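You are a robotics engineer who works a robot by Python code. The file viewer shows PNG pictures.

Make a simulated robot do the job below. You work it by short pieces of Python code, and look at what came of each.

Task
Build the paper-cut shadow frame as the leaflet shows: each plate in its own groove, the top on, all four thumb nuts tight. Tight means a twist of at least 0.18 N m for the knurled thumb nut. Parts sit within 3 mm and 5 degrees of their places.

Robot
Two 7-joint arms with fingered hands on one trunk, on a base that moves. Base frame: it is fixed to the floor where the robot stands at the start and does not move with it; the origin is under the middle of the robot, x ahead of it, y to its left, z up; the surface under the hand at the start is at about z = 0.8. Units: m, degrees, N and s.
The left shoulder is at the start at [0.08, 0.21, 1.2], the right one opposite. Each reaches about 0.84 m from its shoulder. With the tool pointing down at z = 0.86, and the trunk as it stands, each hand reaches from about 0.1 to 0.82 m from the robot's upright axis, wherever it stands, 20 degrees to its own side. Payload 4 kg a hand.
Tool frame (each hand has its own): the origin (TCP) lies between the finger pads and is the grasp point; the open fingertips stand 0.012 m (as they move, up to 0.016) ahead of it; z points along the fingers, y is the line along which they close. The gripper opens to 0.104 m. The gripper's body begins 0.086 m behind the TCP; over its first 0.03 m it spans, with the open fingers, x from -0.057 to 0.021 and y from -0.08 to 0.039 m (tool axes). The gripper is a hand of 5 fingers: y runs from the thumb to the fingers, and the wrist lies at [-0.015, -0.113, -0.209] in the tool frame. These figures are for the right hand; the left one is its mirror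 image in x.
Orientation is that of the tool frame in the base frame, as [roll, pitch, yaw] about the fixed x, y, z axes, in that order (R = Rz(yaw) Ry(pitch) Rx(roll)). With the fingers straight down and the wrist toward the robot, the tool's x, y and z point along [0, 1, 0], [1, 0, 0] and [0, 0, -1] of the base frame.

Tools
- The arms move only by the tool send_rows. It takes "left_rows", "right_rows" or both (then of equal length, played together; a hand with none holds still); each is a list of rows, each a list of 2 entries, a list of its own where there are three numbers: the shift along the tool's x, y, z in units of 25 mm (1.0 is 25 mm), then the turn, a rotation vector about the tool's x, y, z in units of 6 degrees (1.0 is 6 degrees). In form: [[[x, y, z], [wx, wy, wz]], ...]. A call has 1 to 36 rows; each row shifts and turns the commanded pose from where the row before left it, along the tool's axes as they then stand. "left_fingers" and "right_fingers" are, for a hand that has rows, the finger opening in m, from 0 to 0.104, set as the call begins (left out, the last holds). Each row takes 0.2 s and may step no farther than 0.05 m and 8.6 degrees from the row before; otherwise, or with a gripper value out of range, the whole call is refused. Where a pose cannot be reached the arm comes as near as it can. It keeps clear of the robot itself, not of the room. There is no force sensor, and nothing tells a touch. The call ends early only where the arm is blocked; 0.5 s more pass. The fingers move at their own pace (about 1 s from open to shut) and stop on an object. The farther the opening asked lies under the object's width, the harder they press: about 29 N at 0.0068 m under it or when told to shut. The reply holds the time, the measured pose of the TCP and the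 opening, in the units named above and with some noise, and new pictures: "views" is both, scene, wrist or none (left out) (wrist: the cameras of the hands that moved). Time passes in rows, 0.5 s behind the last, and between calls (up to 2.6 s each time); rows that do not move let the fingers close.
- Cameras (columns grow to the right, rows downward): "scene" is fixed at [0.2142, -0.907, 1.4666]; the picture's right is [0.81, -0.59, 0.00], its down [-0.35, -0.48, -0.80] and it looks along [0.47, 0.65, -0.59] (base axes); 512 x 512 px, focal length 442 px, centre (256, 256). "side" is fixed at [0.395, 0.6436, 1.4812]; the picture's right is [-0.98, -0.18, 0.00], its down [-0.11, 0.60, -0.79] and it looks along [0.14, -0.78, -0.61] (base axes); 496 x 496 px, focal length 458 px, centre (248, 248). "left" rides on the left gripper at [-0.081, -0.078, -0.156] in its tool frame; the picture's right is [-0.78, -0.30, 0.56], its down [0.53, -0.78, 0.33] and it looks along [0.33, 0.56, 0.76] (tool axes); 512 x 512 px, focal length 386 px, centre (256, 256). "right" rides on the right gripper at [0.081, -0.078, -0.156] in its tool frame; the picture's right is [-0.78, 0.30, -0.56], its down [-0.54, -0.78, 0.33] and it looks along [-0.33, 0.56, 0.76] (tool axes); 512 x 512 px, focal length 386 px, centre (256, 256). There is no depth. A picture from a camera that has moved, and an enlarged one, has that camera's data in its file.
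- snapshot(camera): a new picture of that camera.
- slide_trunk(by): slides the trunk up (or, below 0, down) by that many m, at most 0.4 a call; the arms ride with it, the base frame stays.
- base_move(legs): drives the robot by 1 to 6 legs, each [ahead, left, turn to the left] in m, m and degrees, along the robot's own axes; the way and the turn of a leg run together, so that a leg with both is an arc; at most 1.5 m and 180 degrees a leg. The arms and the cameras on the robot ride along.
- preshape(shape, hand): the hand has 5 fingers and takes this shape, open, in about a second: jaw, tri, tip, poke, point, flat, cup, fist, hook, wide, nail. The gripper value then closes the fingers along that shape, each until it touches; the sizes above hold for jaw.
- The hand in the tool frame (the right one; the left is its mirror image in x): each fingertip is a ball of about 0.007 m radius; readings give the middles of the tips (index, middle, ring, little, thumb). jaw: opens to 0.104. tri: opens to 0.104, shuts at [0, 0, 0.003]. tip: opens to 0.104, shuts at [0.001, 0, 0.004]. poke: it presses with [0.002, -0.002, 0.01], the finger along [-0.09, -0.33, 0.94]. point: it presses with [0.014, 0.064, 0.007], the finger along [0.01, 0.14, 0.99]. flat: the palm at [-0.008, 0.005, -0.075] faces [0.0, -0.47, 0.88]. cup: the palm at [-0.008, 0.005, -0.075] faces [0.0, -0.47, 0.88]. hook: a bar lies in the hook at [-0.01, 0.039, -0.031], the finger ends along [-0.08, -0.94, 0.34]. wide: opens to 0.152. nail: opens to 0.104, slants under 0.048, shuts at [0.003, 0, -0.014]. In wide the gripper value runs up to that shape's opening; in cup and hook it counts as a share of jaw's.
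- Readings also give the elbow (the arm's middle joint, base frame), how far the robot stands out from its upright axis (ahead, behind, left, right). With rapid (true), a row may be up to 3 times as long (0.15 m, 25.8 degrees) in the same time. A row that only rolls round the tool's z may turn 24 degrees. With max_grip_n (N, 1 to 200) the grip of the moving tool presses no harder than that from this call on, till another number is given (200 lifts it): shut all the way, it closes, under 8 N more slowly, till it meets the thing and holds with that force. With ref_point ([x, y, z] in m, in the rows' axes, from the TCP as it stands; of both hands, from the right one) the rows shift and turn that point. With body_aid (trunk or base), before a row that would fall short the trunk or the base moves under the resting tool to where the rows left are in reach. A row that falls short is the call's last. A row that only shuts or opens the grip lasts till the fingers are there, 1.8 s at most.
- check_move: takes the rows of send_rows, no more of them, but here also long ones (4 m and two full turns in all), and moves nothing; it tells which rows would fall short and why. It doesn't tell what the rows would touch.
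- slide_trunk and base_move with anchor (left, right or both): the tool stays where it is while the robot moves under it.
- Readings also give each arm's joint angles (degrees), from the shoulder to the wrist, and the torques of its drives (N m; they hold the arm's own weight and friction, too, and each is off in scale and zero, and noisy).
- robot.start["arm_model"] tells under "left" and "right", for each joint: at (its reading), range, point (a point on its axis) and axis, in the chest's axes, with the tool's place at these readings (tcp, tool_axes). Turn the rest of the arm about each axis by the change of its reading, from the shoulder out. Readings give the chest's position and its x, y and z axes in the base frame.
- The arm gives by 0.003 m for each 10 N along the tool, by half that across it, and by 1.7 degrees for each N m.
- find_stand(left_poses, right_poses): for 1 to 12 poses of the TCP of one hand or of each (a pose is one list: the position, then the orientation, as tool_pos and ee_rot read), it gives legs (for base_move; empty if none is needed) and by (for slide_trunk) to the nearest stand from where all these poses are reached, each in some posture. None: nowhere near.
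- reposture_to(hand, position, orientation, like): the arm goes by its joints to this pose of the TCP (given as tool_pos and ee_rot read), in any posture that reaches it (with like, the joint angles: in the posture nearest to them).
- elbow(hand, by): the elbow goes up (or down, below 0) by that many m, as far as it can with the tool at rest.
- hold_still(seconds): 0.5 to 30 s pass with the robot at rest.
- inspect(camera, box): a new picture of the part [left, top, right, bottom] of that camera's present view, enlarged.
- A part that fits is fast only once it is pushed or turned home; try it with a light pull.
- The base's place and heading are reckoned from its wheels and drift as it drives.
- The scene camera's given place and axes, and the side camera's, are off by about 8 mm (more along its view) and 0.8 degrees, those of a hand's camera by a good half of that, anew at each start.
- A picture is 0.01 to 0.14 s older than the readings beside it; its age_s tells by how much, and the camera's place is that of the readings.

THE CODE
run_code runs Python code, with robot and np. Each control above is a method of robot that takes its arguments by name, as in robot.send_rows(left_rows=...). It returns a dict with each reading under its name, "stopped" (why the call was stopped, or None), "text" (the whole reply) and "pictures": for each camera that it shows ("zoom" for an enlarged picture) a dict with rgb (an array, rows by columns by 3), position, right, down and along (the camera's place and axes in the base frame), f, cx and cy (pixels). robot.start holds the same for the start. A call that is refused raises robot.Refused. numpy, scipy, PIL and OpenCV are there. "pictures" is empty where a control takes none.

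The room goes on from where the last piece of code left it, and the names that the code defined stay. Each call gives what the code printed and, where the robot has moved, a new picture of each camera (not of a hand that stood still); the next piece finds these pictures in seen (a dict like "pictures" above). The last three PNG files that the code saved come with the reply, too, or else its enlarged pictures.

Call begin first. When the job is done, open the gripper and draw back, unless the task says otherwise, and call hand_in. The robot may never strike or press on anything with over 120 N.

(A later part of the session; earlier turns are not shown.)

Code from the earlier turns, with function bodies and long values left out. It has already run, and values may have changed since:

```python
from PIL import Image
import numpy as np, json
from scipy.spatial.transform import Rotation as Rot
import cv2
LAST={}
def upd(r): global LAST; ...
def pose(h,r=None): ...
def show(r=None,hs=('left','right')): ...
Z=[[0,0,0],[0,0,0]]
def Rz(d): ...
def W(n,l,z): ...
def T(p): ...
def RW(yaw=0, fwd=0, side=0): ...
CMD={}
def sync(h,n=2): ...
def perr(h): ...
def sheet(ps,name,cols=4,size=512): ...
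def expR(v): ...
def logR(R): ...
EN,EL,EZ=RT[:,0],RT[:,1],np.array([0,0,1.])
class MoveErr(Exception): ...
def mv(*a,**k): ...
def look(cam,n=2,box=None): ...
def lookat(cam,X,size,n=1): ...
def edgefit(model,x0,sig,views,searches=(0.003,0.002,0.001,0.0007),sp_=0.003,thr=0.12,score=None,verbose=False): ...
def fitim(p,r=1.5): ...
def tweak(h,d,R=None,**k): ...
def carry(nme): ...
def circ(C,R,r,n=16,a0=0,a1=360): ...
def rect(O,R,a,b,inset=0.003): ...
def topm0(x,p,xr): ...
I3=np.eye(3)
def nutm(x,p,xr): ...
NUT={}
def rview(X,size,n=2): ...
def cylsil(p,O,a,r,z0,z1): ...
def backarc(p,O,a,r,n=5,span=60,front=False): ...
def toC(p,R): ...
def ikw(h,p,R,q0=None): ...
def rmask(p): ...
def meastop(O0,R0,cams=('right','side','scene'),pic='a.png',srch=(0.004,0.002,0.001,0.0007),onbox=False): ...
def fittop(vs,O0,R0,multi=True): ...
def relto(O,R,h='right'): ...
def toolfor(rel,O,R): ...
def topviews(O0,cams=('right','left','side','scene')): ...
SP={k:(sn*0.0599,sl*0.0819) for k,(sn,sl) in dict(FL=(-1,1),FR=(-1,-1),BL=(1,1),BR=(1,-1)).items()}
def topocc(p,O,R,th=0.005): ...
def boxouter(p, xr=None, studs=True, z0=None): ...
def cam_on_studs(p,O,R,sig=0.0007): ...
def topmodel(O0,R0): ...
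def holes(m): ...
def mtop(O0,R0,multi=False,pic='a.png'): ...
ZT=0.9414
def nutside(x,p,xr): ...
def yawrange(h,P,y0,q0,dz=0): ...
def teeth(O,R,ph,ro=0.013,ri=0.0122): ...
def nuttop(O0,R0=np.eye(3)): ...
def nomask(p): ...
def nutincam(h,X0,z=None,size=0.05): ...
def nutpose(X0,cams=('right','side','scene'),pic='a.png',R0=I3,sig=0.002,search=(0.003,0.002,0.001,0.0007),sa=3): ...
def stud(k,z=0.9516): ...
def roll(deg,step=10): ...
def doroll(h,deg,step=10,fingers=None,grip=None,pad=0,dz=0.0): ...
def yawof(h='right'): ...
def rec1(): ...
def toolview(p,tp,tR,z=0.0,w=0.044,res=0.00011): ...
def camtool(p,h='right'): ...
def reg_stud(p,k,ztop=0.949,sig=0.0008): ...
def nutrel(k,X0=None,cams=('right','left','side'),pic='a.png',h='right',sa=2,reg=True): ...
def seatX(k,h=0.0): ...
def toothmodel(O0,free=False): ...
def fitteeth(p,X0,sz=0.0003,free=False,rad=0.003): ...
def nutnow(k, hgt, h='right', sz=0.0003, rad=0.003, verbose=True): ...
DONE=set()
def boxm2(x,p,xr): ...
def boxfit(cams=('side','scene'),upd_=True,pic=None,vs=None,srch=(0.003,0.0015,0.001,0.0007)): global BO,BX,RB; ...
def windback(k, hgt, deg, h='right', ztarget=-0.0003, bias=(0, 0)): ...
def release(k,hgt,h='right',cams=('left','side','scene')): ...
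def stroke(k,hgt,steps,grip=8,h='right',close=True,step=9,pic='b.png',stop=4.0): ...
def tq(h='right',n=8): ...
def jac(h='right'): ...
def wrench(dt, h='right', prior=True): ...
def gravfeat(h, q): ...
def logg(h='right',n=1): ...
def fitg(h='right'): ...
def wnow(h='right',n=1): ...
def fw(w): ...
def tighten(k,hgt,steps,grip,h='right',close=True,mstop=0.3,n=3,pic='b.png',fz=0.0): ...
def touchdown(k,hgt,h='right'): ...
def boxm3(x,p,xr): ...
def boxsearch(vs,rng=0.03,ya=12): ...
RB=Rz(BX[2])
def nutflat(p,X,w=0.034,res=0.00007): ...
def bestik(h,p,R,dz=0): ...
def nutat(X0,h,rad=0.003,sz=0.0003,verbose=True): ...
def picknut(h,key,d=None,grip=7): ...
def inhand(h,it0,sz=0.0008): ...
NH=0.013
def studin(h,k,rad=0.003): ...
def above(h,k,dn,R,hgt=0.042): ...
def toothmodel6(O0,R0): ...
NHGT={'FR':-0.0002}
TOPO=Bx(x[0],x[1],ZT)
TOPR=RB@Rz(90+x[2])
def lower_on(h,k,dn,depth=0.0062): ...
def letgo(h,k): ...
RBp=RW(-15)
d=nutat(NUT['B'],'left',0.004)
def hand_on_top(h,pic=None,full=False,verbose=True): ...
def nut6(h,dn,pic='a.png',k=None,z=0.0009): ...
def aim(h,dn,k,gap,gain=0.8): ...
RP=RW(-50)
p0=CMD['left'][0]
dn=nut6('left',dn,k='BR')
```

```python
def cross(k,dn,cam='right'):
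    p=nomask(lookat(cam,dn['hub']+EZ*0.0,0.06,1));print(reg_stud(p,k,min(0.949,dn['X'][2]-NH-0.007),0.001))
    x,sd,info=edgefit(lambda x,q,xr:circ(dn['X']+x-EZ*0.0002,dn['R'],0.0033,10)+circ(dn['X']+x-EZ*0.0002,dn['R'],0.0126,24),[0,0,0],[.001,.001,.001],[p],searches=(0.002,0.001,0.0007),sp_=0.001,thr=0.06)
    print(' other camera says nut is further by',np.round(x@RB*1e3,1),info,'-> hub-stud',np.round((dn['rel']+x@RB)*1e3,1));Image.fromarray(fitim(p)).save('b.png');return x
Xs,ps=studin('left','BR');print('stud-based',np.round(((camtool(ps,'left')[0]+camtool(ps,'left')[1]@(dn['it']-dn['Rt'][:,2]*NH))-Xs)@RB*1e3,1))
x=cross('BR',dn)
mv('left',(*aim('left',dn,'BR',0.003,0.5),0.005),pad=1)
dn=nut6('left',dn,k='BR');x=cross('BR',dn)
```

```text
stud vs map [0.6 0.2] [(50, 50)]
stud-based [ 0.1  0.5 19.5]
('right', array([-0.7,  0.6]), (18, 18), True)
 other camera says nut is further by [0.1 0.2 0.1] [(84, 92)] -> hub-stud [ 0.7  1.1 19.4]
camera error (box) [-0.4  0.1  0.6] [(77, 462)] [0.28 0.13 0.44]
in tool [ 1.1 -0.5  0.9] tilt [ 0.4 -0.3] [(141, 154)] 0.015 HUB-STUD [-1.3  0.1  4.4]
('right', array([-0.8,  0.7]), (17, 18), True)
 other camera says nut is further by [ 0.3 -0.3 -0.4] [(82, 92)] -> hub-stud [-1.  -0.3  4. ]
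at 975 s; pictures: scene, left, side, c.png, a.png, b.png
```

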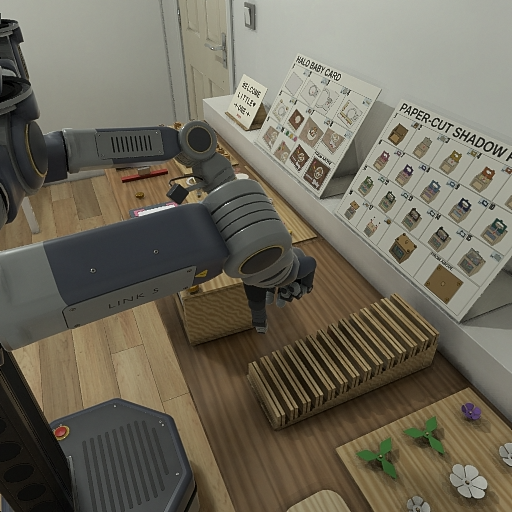

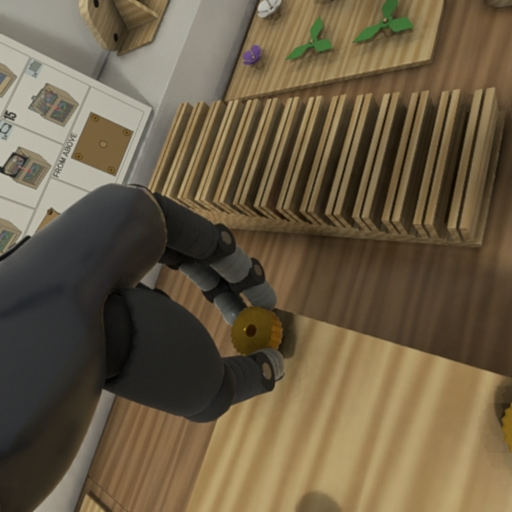

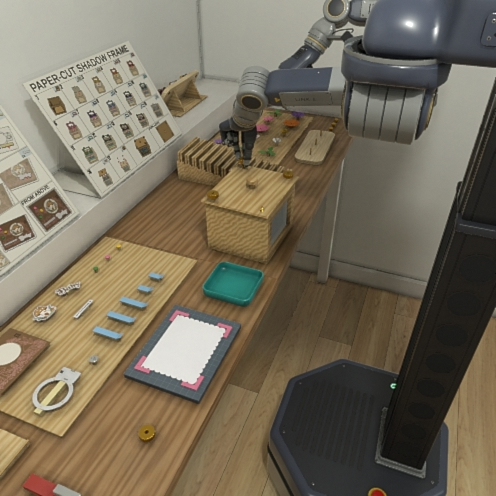

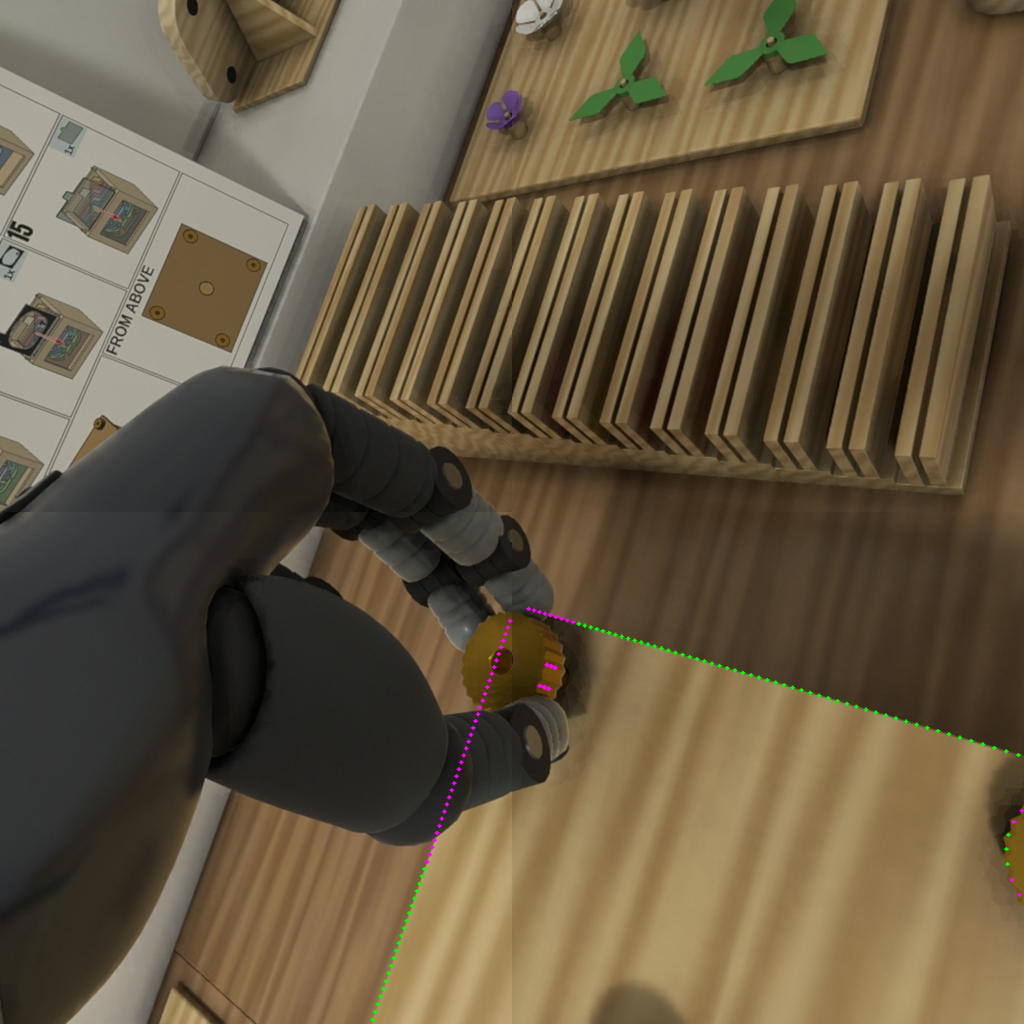

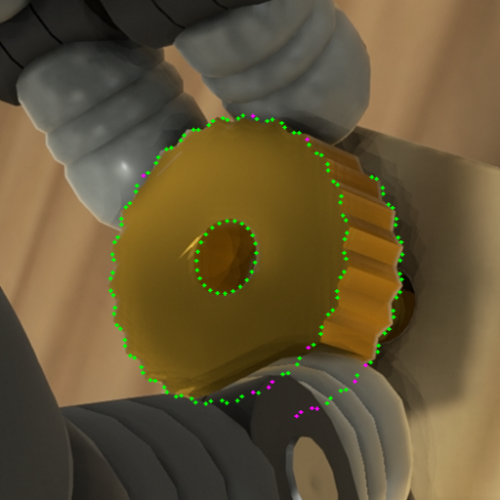

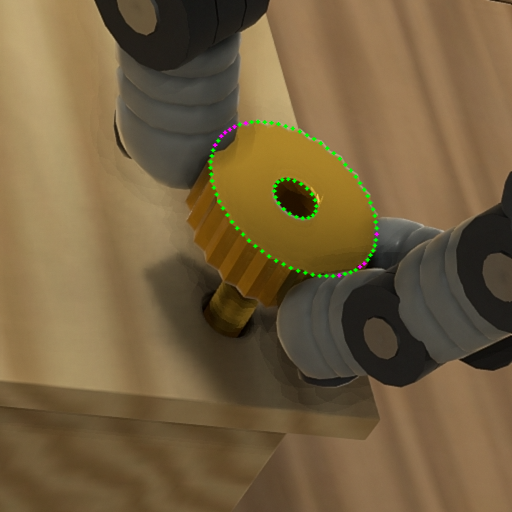

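```python
tweak('left',RB@np.array([0.0012,0,-0.0015]),step=0.002)
dn=nut6('left',dn,k='BR')
dn=lower_on('left','BR',dn)
x=cross('BR',dn)
```

```text
camera error (box) [0.7 1.1 1.2] [(76, 462)] [0.29 0.13 0.46]
in tool [ 1.1 -0.5  0.9] tilt [ 0.3 -0.2] [(139, 154)] 0.015 HUB-STUD [-0.4 -0.2  3. ]
camera error (box) [-0.7  0.2 -0.6] [(73, 462)] [0.58 0.23 0.8 ]
in tool [ 1.1 -0.5  0.9] tilt [ 0.3 -0. ] [(142, 154)] 0.015 HUB-STUD [0.9 0.  0. ]
    F [-0.  -0.8 -1. ] M [-0.04 -0.02  0.04]
camera error (box) [-0.   0.   0.2] [(72, 462)] [0.57 0.23 0.77]
in tool [ 1.1 -0.5  0.9] tilt [ 0.4 -0.2] [(141, 154)] 0.015 HUB-STUD [ 0.2  0.3 -2.6]
    F [-0.  -0.2 -0.9] M [-0.01  0.02  0.08]
camera error (box) [0.2 0.3 0.9] [(75, 462)] [0.28 0.13 0.44]
in tool [ 1.1 -0.5  0.9] tilt [ 0.2 -0.1] [(140, 154)] 0.015 HUB-STUD [-0.4  0.3 -3.9]
    F [-0.3 -0.2 -0.5] M [ 0.01 -0.02  0.07]
camera error (box) [ 0.4 -0.6  0.6] [(69, 462)] [0.59 0.23 0.77]
in tool [ 1.2 -0.7  0.9] tilt [0.7 0. ] [(140, 154)] 0.0153 HUB-STUD [ 0.3  0.3 -7. ]
    F [-0.3  1.1 -1.3] M [ 0.   -0.04  0.02]
('right', array([-0.1,  0.1]), (6, 12), False)
 other camera says nut is further by [-0.8  0.8 -0.2] [(84, 92)] -> hub-stud [-0.6  1.1 -7.2]
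at 979 s; pictures: scene, left, side, c.png, a.png, b.png
```

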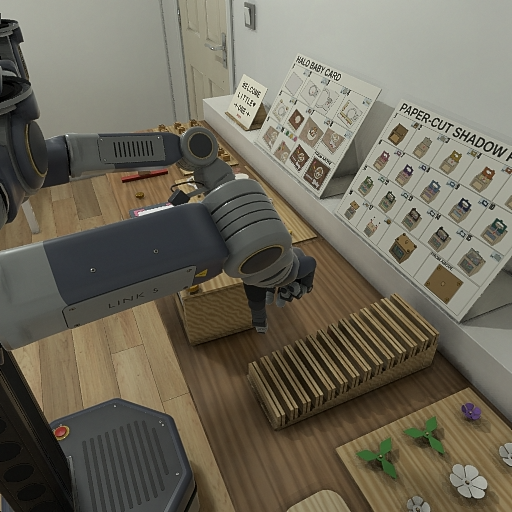

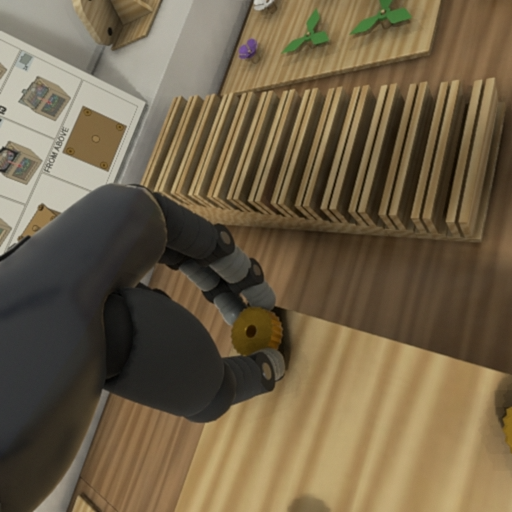

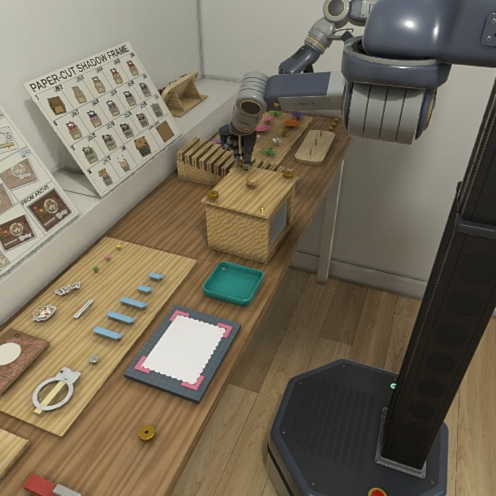

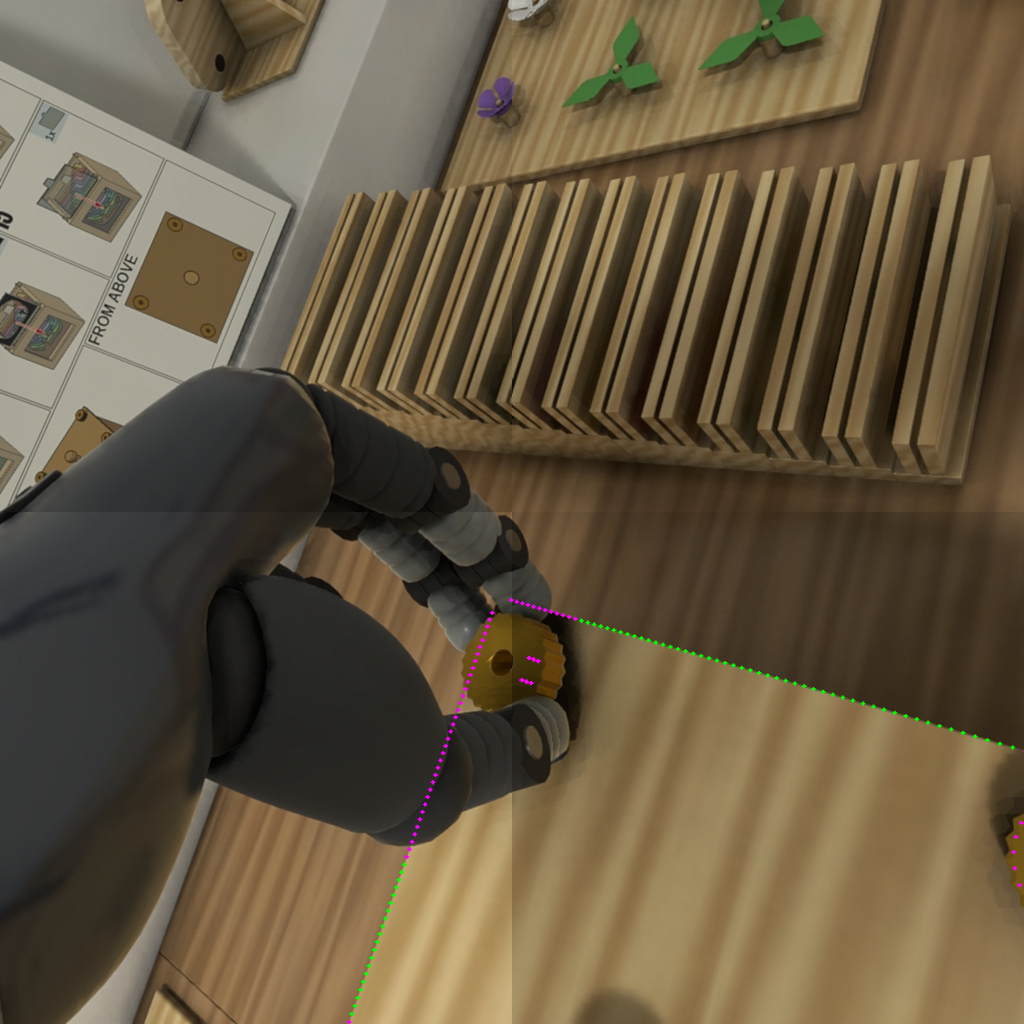

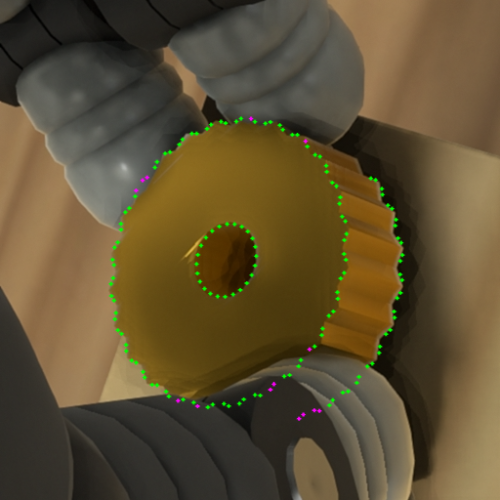

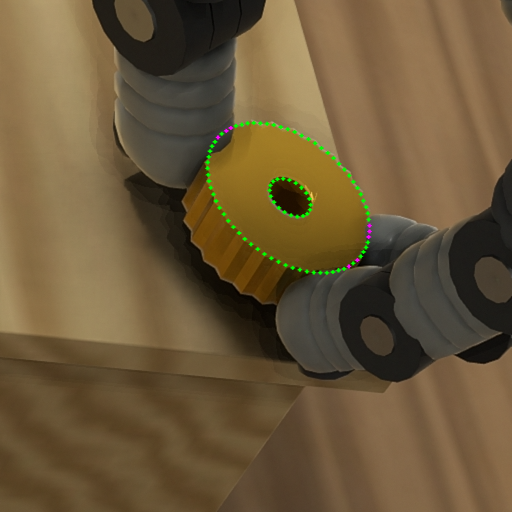

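```python
letgo('left','BR')
RD_=RW(15)
mv('left',[(CMD['left'][0]+EZ*0.05,CMD['left'][1]),(W(0.67,0.0,1.04),RW(-35)),(W(0.62,0.30,0.99),RW(0)),(np.r_[NUT['D'][:2],0.87],RD_,0.025)],fingers=0.036,pad=2);show(hs=['left'])
d=nutat(NUT['D'],'left',0.006)
sheet([fitim(d['p'])],'b.png',1,500)
```

```text
camera error (box) [-0.1  0.1 -0. ] [(81, 462)] [0.54 0.21 0.83]
nut in tool [ 1.  -1.3 31.2] vs map [ 0.7  0.3 -0.1] phase 13.5 (149, 154) w 0.0385 perr [ 0.6  0.8 -0.1]
nut vs stud [0.7 0.4 5.5]
left [0.622, 0.2914, 0.8726] [-179.8, -0.1, 94.4] w 0.0365 q [6.4, 62.7, 110.4, 97.2, -22.5, -82.9, -104.7] el [0.5837, 0.0158, 1.1481]
nut in tool [-1.6 -1.2 60.8] vs map [-0.6 -0.8 -0.1] phase 4.3 (145, 154) w 0.0365 perr [0.8 1.5 2.6]
at 990 s; pictures: scene, left, side, a.png, b.png
```

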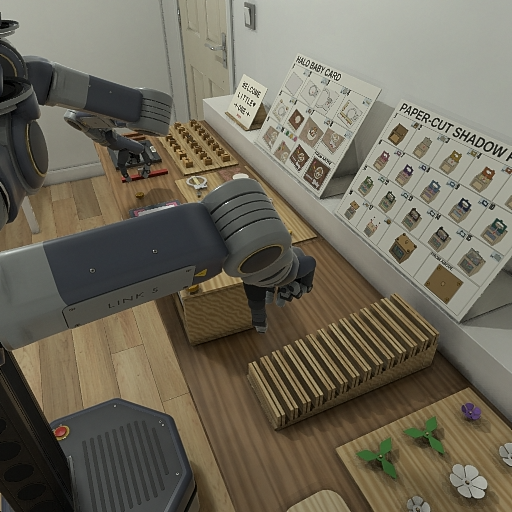

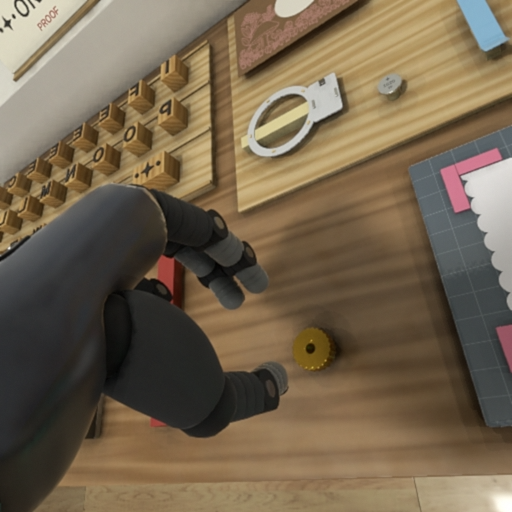

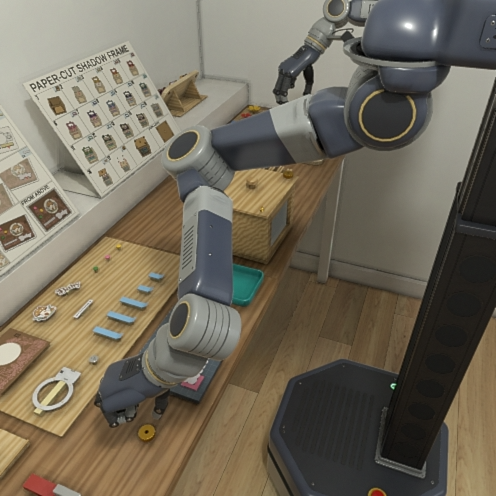

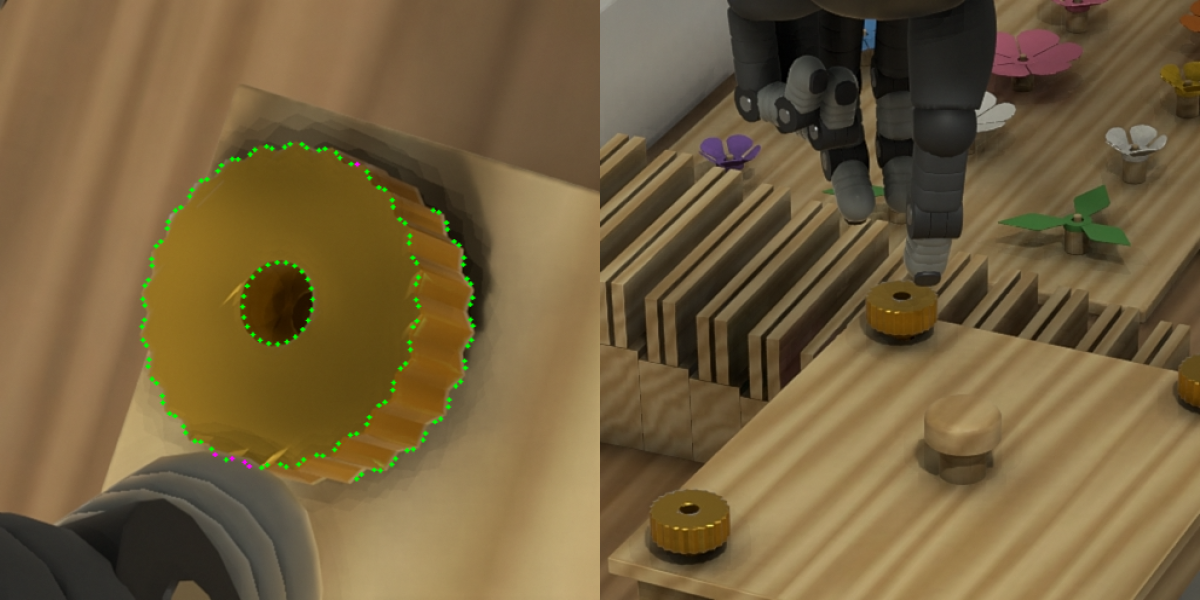

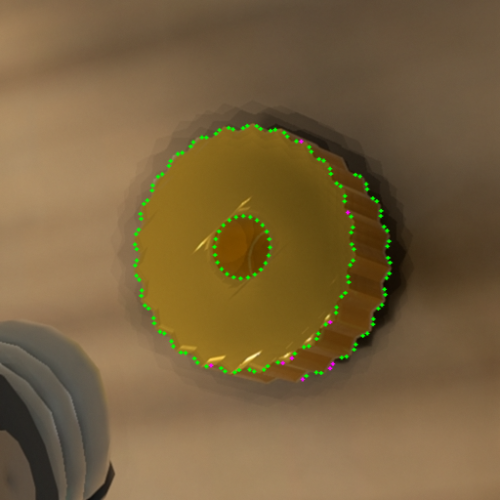

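```python
dn=picknut('left','D',d)
dn['it']=np.array([0.001,-0.0005,0.0009]);dn=nut6('left',dn,pic=None);show(hs=['left'])
for y in (-100,-80,-60,-40): print(y,bestik('left',stud('FL',0.965),RW(y)))
```

```text
nut in tool [ 0.3 -0.6  4.6] vs map [-0.3 -0.7 -0.1] phase 4.2 (152, 154) w 0.0365 perr [0.2 1.4 2.1]
nut in tool [ 0.4 -0.7  2.4] vs map [-0.5 -1.6 -0.1] phase 4.2 (153, 154) w 0.0365 perr [ 1.2 -0.6  2. ]
F [ 0.5 -0.2 -0.2] M [-0.   -0.02  0.  ]
nut in tool [ 0.6 -0.5  1.3] vs map [-0.1 -0.2 -0. ] phase 4.1 (153, 154) w 0.0365 perr [0.7 0.8 1.7]
F [ 0.5 -0.2  0.3] M [-0.04 -0.04  0.01]
nut in tool [ 0.5 -0.6  0.6] vs map [-0.8 -0.7 -0. ] phase 4.1 (153, 154) w 0.0363 perr [0.7 0.9 2.1]
F [ 0.1 -0.8  1.2] M [0.01 0.   0.01]
nut in tool [ 0.4 -0.7  0.6] vs map [-0.6 -0.7 -0. ] phase 4.1 (153, 154) w 0.0371 perr [0.9 1.  3. ]
F [ 0.  -0.5  3.7] M [-0.04  0.01  0.01]
[[-0.0087, 0.0145, 0.004], [0.009, 0.0145, 0.0032], [0.0247, -0.0069, -0.0624], [0.0355, -0.0084, -0.0684], [-0.0002, -0.0194, 0.0021]] 0.0183
nut in tool [ 0.6 -0.4  0.7] vs map [-0.3 -0.6 -0.1] phase 5.7 (142, 154) w 0.0183 perr [1.  0.9 3.1]
nut in tool [ 0.6 -0.4  0.8] vs map [-0.4  0.3 -0.3] phase 5.7 (140, 154) w 0.0181 perr [ 1.  -0.2  1.8]
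in tool [ 0.7 -0.3  0.9] tilt [0.7 1.4] [(144, 154)] 0.0181 HUB-STUD 
left [0.6212, 0.2884, 0.8267] [-179.7, 0.0, 94.2] w 0.0181 q [6.9, 58.5, 114.5, 91.0, -18.0, -77.6, -107.2] el [0.5735, 0.0188, 1.13]
-100 [(np.float64(0.0), 14, [-73, 87, 112, 112, -56, -101, -144], [0.37, -0.18, 1.27])]
-80 [(np.float64(0.0), 19, [-80, 83, 113, 120, -42, -96, -127], [0.33, -0.19, 1.25])]
-60 [(np.float64(0.0), 20, [-58, 0, 33, 126, 20, -95, -27], [0.28, 0.12, 0.98])]
-40 [(np.float64(0.0), 17, [-53, -4, 17, 130, 3, -89, -2], [0.27, 0.14, 0.98])]
at 1000 s; pictures: scene, left, side, a.png
```

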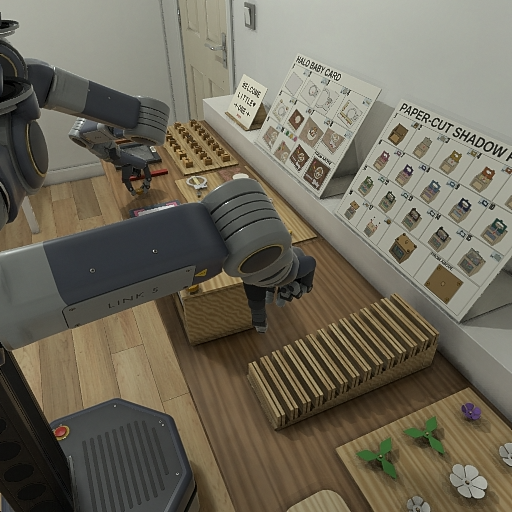

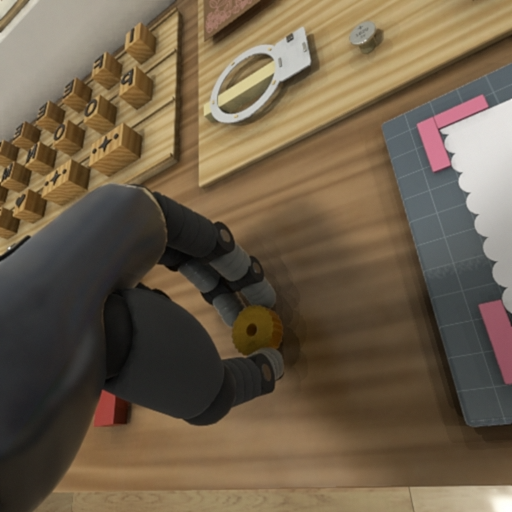

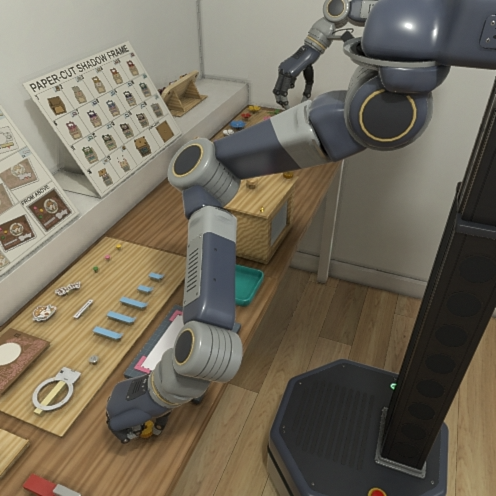

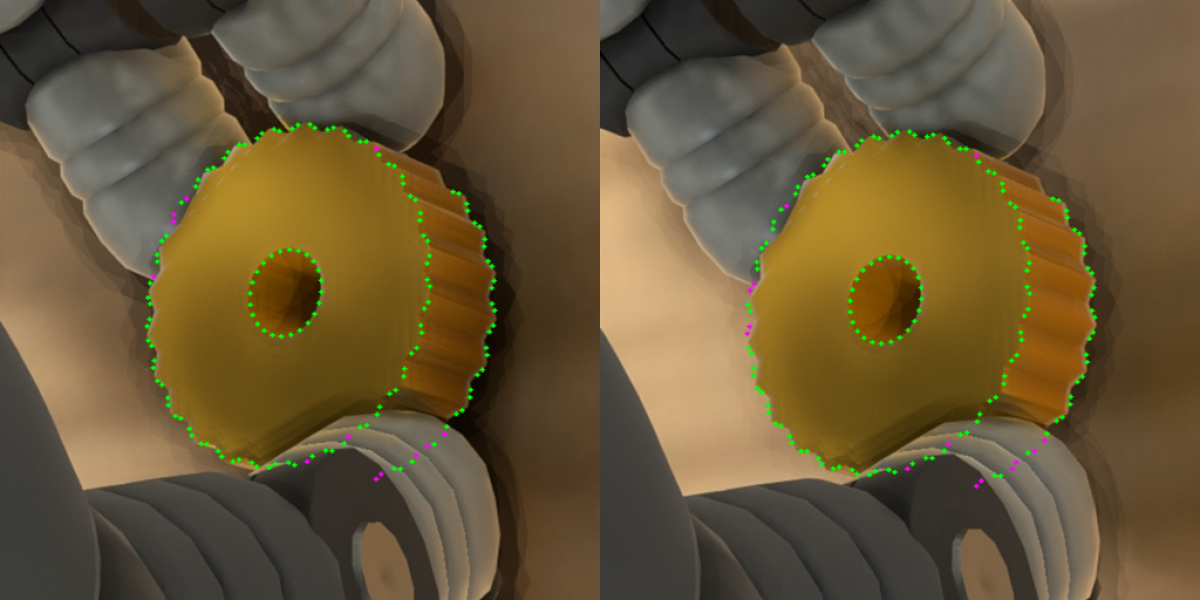

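```python
RP=RW(-72);p0=CMD['left'][0]
mv('left',[(p0+EZ*0.06,RD_,0.02),(W(0.59,0.37,0.99),RW(0),0.03),(W(0.63,0.12,1.01),RW(-45),0.03),(W(0.57,-0.03,1.01),RW(-65),0.025),(*above('left','FL',dn,RP,0.034),0.015)],pad=2);show(hs=['left'])
dn=nut6('left',dn,k='FL')
Xs,ps=studin('left','FL');print('stud-based',np.round(((camtool(ps,'left')[0]+camtool(ps,'left')[1]@(dn['it']-dn['Rt'][:,2]*NH))-Xs)@RB*1e3,1))
```

```text
STOPPED: stopped in row 26 (right hand): the arm was blocked; the commanded pose is now the measured one
time: 1005.2
left_tool_pos: [0.5458, -0.143, 1.0027]
left_ee_rot: [-179.7, 0.5, 13.6]
left_gripper_width: 0.0167
left_shape: tri
left_fingertips: [[-0.0087, 0.0145, 0.004], [0.0093, 0.0131, 0.0035], [0.0255, -0.0041, -0.0659], [0.0365, -0.0046, -0.0697], [-0.0002, -0.0194, 0.0021]]
left_joint angles: [-71.7, 91.7, 104.2, 125.8, -51.8, -97.4, -121.8]
left_joint torques: [-8.64, 8.99, -5.22, 0.56, 0.74, -0.37, 0.03]
left_elbow: [0.337, -0.2447, 1.2763]
right_tool_pos: [0.4819, -0.5578, 1.0476]
right_ee_rot: [180.0, -0.1, 124.1]
right_gripper_width: 0.0396
right_shape: tri
right_fingertips: [[0.0085, 0.0262, 0.0038], [-0.0094, 0.0274, 0.0037], [-0.0255, -0.007, -0.0554], [-0.0351, -0.0078, -0.0619], [-0.001, -0.0277, 0.003]]
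right_joint angles: [104.4, 89.4, -90.2, 109.5, 115.0, -62.3, -46.1]
right_joint torques: [0.2, 9.5, 4.47, 0.33, 0.63, 0.59, -0.04]
right_elbow: [0.0933, -0.6221, 1.2596]
left joints allow a turn about the tool's z of: [70.0, 0.0]
trunk travel left (down, up): [-0.636, 0.204]
robot x, y, heading: [0.1979, -0.1397, -10.6]
stands out: [0.415, 0.27, 0.289, 0.553]
chest position: [0.2006, -0.1402, 1.2602]
chest axes: [[0.9828, -0.1845, -0.0014], [0.1845, 0.9828, 0.0018], [0.0011, -0.002, 1.0]]
stopped in row 26 (right hand): the arm was blocked; the commanded pose is now the measured one
Traceback (most recent call last):
  File "code168", line 2, in <module>
    mv('left',[(p0+EZ*0.06,RD_,0.02),(W(0.59,0.37,0.99),RW(0),0.03),(W(0.63,0.12,1.01),RW(-45),0.03),(W(0.57,-0.03,1.01),RW(-65),0.025),(*above('left','FL',dn,RP,0.034),0.015)],pad=2);show(hs=['left'])
    ~~^^^^^^^^^^^^^^^^^^^^^^^^^^^^^^^^^^^^^^^^^^^^^^^^^^^^^^^^^^^^^^^^^^^^^^^^^^^^^^^^^^^^^^^^^^^^^^^^^^^^^^^^^^^^^^^^^^^^^^^^^^^^^^^^^^^^^^^^^^^^^^^^^^^^^^^^^^^^^^^^^^^^^^^^^^^^^^^^^
  File "code21", line 6, in mv
    if r is None: raise MoveErr('move failed')
                  ^^^^^^^^^^^^^^^^^^^^^^^^^^^^
MoveErr: move failed
at 1005 s; pictures: scene, left, side
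```

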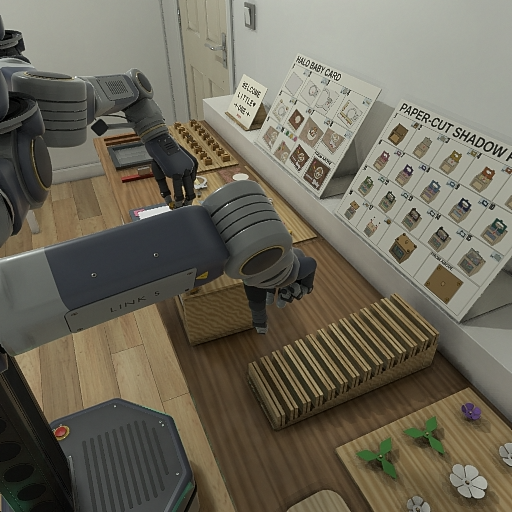

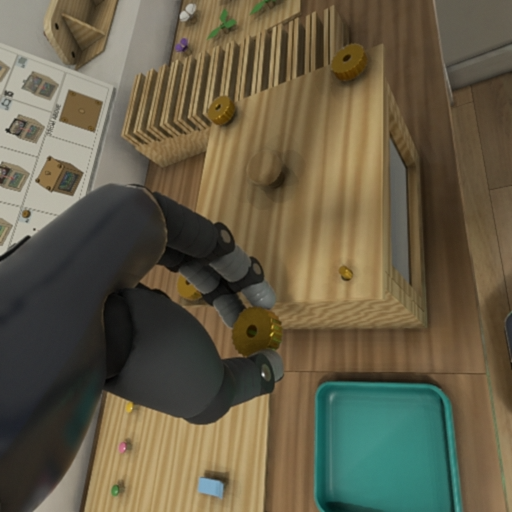

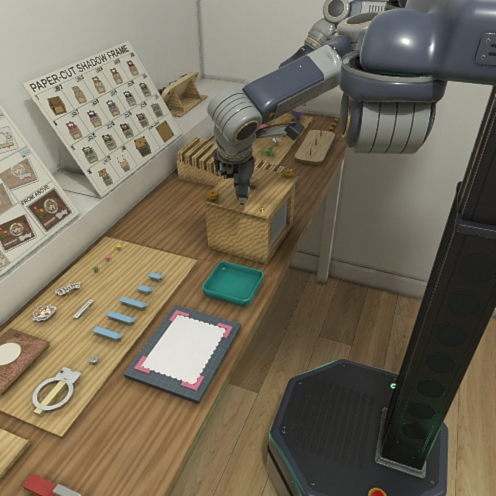

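```python
CMD['right']=pose('right')
mv('left',(CMD['left'][0]+EN*0.04+EL*0.05+EZ*0.005,Rz(6)@CMD['left'][1]),step=0.015,pad=2);show(hs=['left']);print(LAST['left_joint torques'],LAST['chest position'])
sheet([look('side',1,[250,0,496,246]),look('scene',1,[0,0,256,256])],'a.png',2,800)
```

```text
left [0.5935, -0.1027, 1.0081] [-179.9, 0.3, 19.2] w 0.0156 q [-58.3, 89.3, 103.2, 120.4, -51.8, -99.9, -123.3] el [0.4052, -0.2357, 1.2738]
[-0.52, 10.36, -3.78, 1.54, 0.82, -0.4, -0.02] [0.2001, -0.1412, 1.2721]
at 1007 s; pictures: scene, left, side, a.png
```

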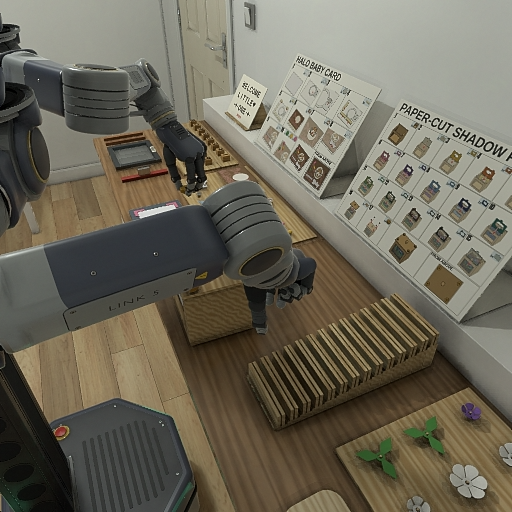

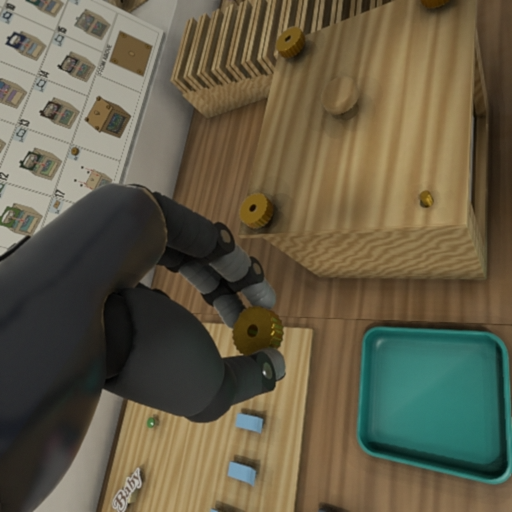

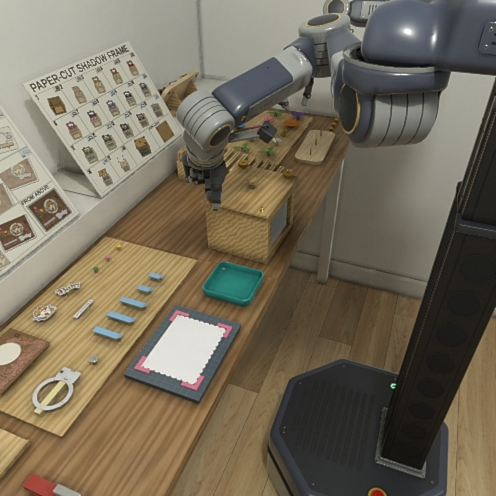

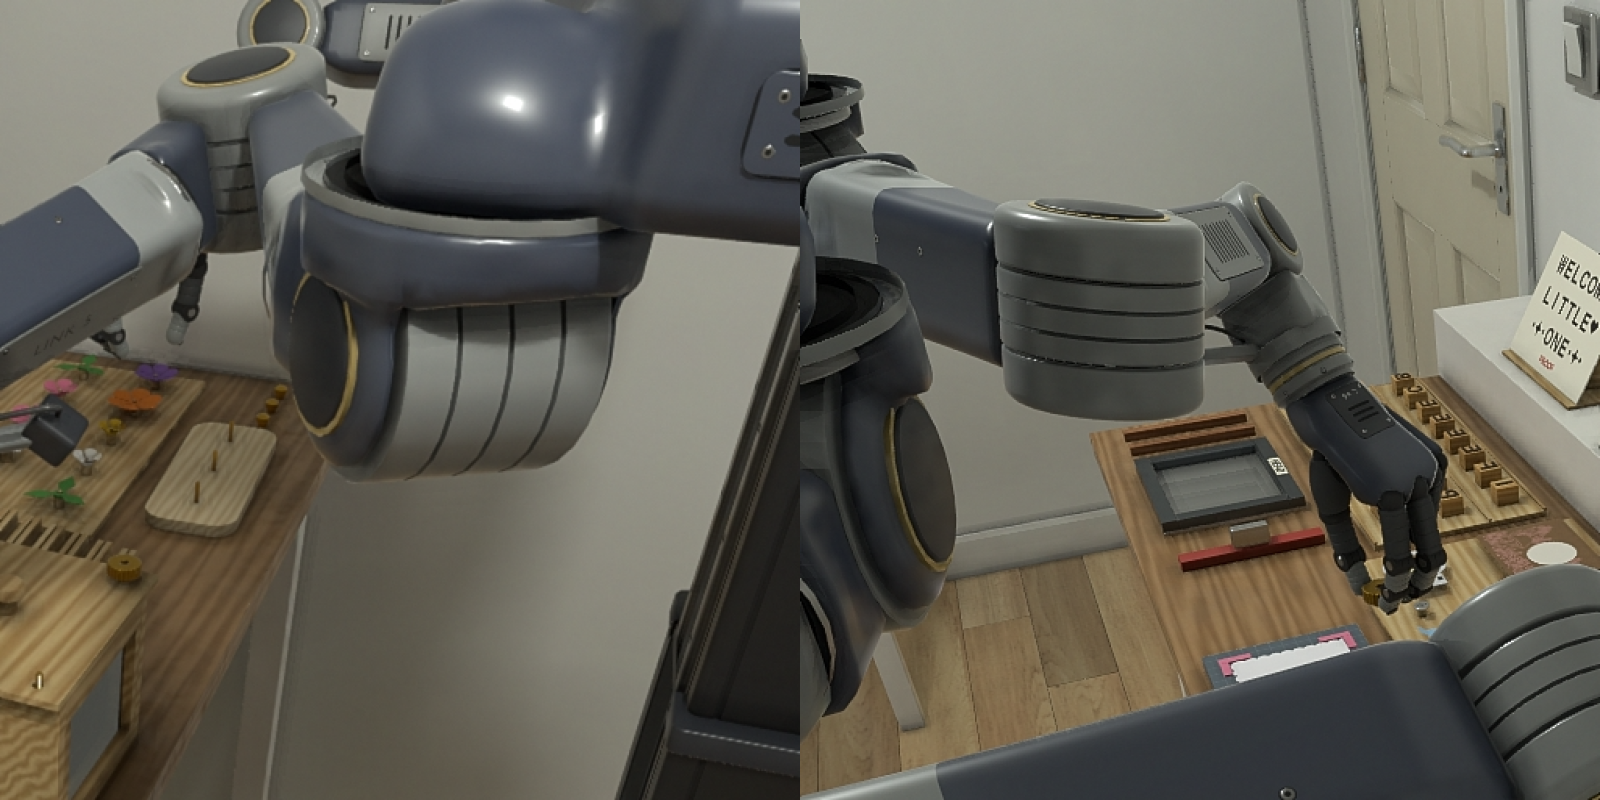

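```python
dn=nut6('left',dn,pic='a.png')
r=upd(robot.elbow(hand='left',by=-0.12));show(hs=['left']);print(LAST['left_joint torques'],T(np.array(LAST['left_elbow'])),perr('left'))
```

```text
in tool [ 0.5 -0.9  0.9] tilt [2.1 1.5] [(139, 154)] 0.0156 HUB-STUD 
left [0.5937, -0.1028, 1.0083] [-179.9, 0.1, 19.1] w 0.0157 q [-61.0, 68.0, 90.4, 120.6, -34.7, -115.3, -106.5] el [0.3848, -0.2167, 1.1594]
[-0.02, 9.68, -3.28, 3.05, 0.83, -0.21, 0.07] [ 0.4181 -0.1422  1.1594] (array([-0.3, -1.7,  0.6]), array([ 0.03, -0.45, -0.5 ]))
at 1008 s; pictures: scene, side, a.png
```

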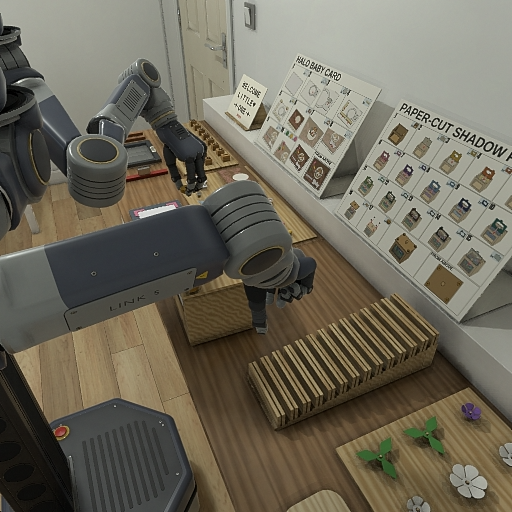

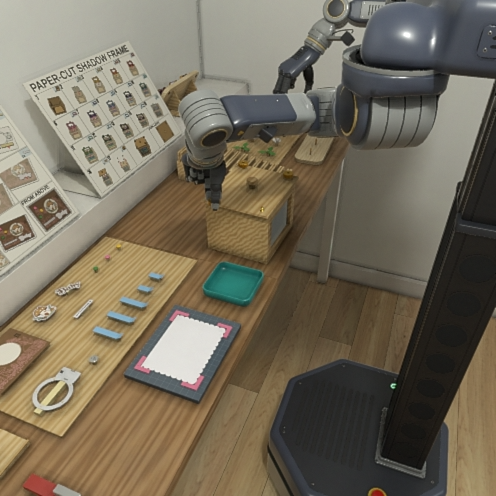

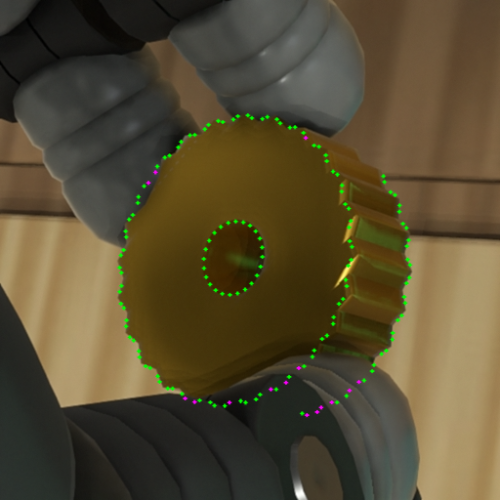

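```python
r=upd(robot.slide_trunk(by=0.10,anchor='left'));show();print(LAST['chest position'],perr('left'),LAST['left_joint torques']);CMD['right']=pose('right');CMD['left']=pose('left')
tgt=above('left','FL',dn,RW(-65),0.034)
for f in (0.5,0.8,1.0):
    q,e,mg,P=ikw('left',CMD['left'][0]*(1-f)+tgt[0]*f,tgt[1]);print(np.round(q),round(e,4),round(mg),np.round(T(P[3]),2))
```

```text
left [0.5937, -0.1029, 1.0079] [-180.0, 0.1, 19.2] w 0.0162 q [-65.0, 60.1, 108.2, 113.0, -21.4, -101.7, -111.3] el [0.3623, -0.2069, 1.2244]
right [0.4798, -0.557, 1.1476] [180.0, -0.2, 124.1] w 0.0396 q [104.5, 88.9, -91.2, 109.6, 114.4, -61.7, -46.3] el [0.0948, -0.6266, 1.3601]
[0.2005, -0.1412, 1.3681] (array([-0.3, -1.8,  0.2]), array([-0.06, -0.5 , -0.4 ])) [0.02, 9.44, -3.29, 3.69, 0.9, -0.27, 0.04]
[ -78.   63.  115.  116.  -20.  -96. -112.] 0.0 19 [ 0.34 -0.16  1.24]
[ -85.   67.  120.  117.  -20.  -90. -112.] 0.0 22 [ 0.31 -0.17  1.26]
[ -89.   71.  123.  118.  -20.  -85. -113.] 0.0 18 [ 0.29 -0.18  1.28]
at 1010 s; pictures: scene, right, side
```

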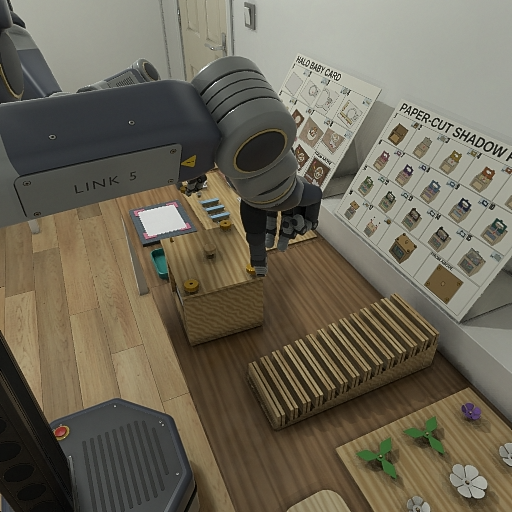

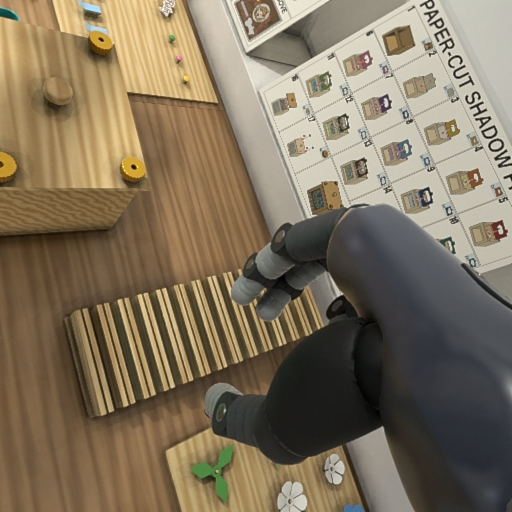

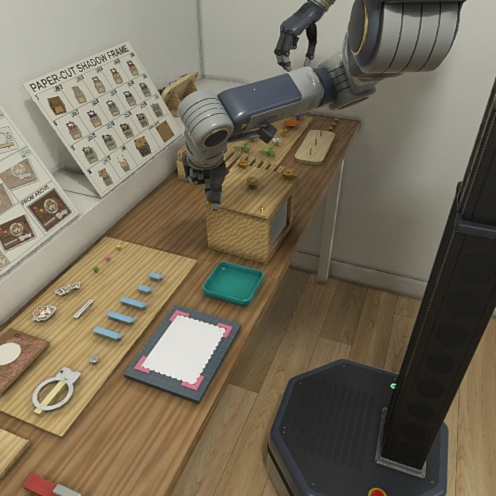

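```python
r=upd(robot.elbow(hand='left',by=-0.10));show(hs=['left'])
tgt=above('left','FL',dn,RW(-60),0.034);p0=CMD['left'][0]
for f in (0.4,0.75,1.0):
    mv('left',(p0*(1-f)+tgt[0]*f+EZ*0.01*(f<1),tgt[1]),step=0.015,pad=1);print(LAST['left_joint angles'],LAST['left_joint torques'],np.round(T(np.array(LAST['left_elbow'])),2))
    if abs(LAST['left_joint torques'][0])>2: raise MoveErr('contact')
dn=nut6('left',dn,k='FL')
Xs,ps=studin('left','FL');print('stud-based',np.round(((camtool(ps,'left')[0]+camtool(ps,'left')[1]@(dn['it']-dn['Rt'][:,2]*NH))-Xs)@RB*1e3,1))
```

```text
left [0.5934, -0.1027, 1.0078] [180.0, 0.2, 19.0] w 0.0163 q [-72.5, 34.9, 96.2, 112.6, 2.4, -105.6, -85.4] el [0.3185, -0.1201, 1.1246]
[-87.9, 37.5, 104.4, 117.6, 0.6, -101.0, -81.8] [0.12, 5.37, -2.93, 4.72, 0.95, 0.01, -0.03] [ 0.28 -0.08  1.14]
[-98.9, 44.2, 111.9, 119.8, -3.6, -94.3, -82.9] [0.1, 5.68, -3.58, 5.89, 1.05, 0.03, 0.02] [ 0.25 -0.1   1.16]
[-103.7, 52.4, 118.2, 119.3, -7.2, -86.6, -87.8] [-0.55, 6.34, -3.42, 5.2, 0.96, -0.03, 0.04] [ 0.23 -0.12  1.19]
camera error (box) [-0.9 -0.7  1.5] [(252, 498)] [0.07 0.11 0.13]
in tool [ 0.9 -0.7  0.9] tilt [2.  0.9] [(137, 152)] 0.0163 HUB-STUD [-1.4 -0.6 25.4]
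stud vs map [0.  1.1] [(48, 50)]
stud-based [-0.5 -1.  23.9]
at 1015 s; pictures: scene, left, side, c.png, a.png
```

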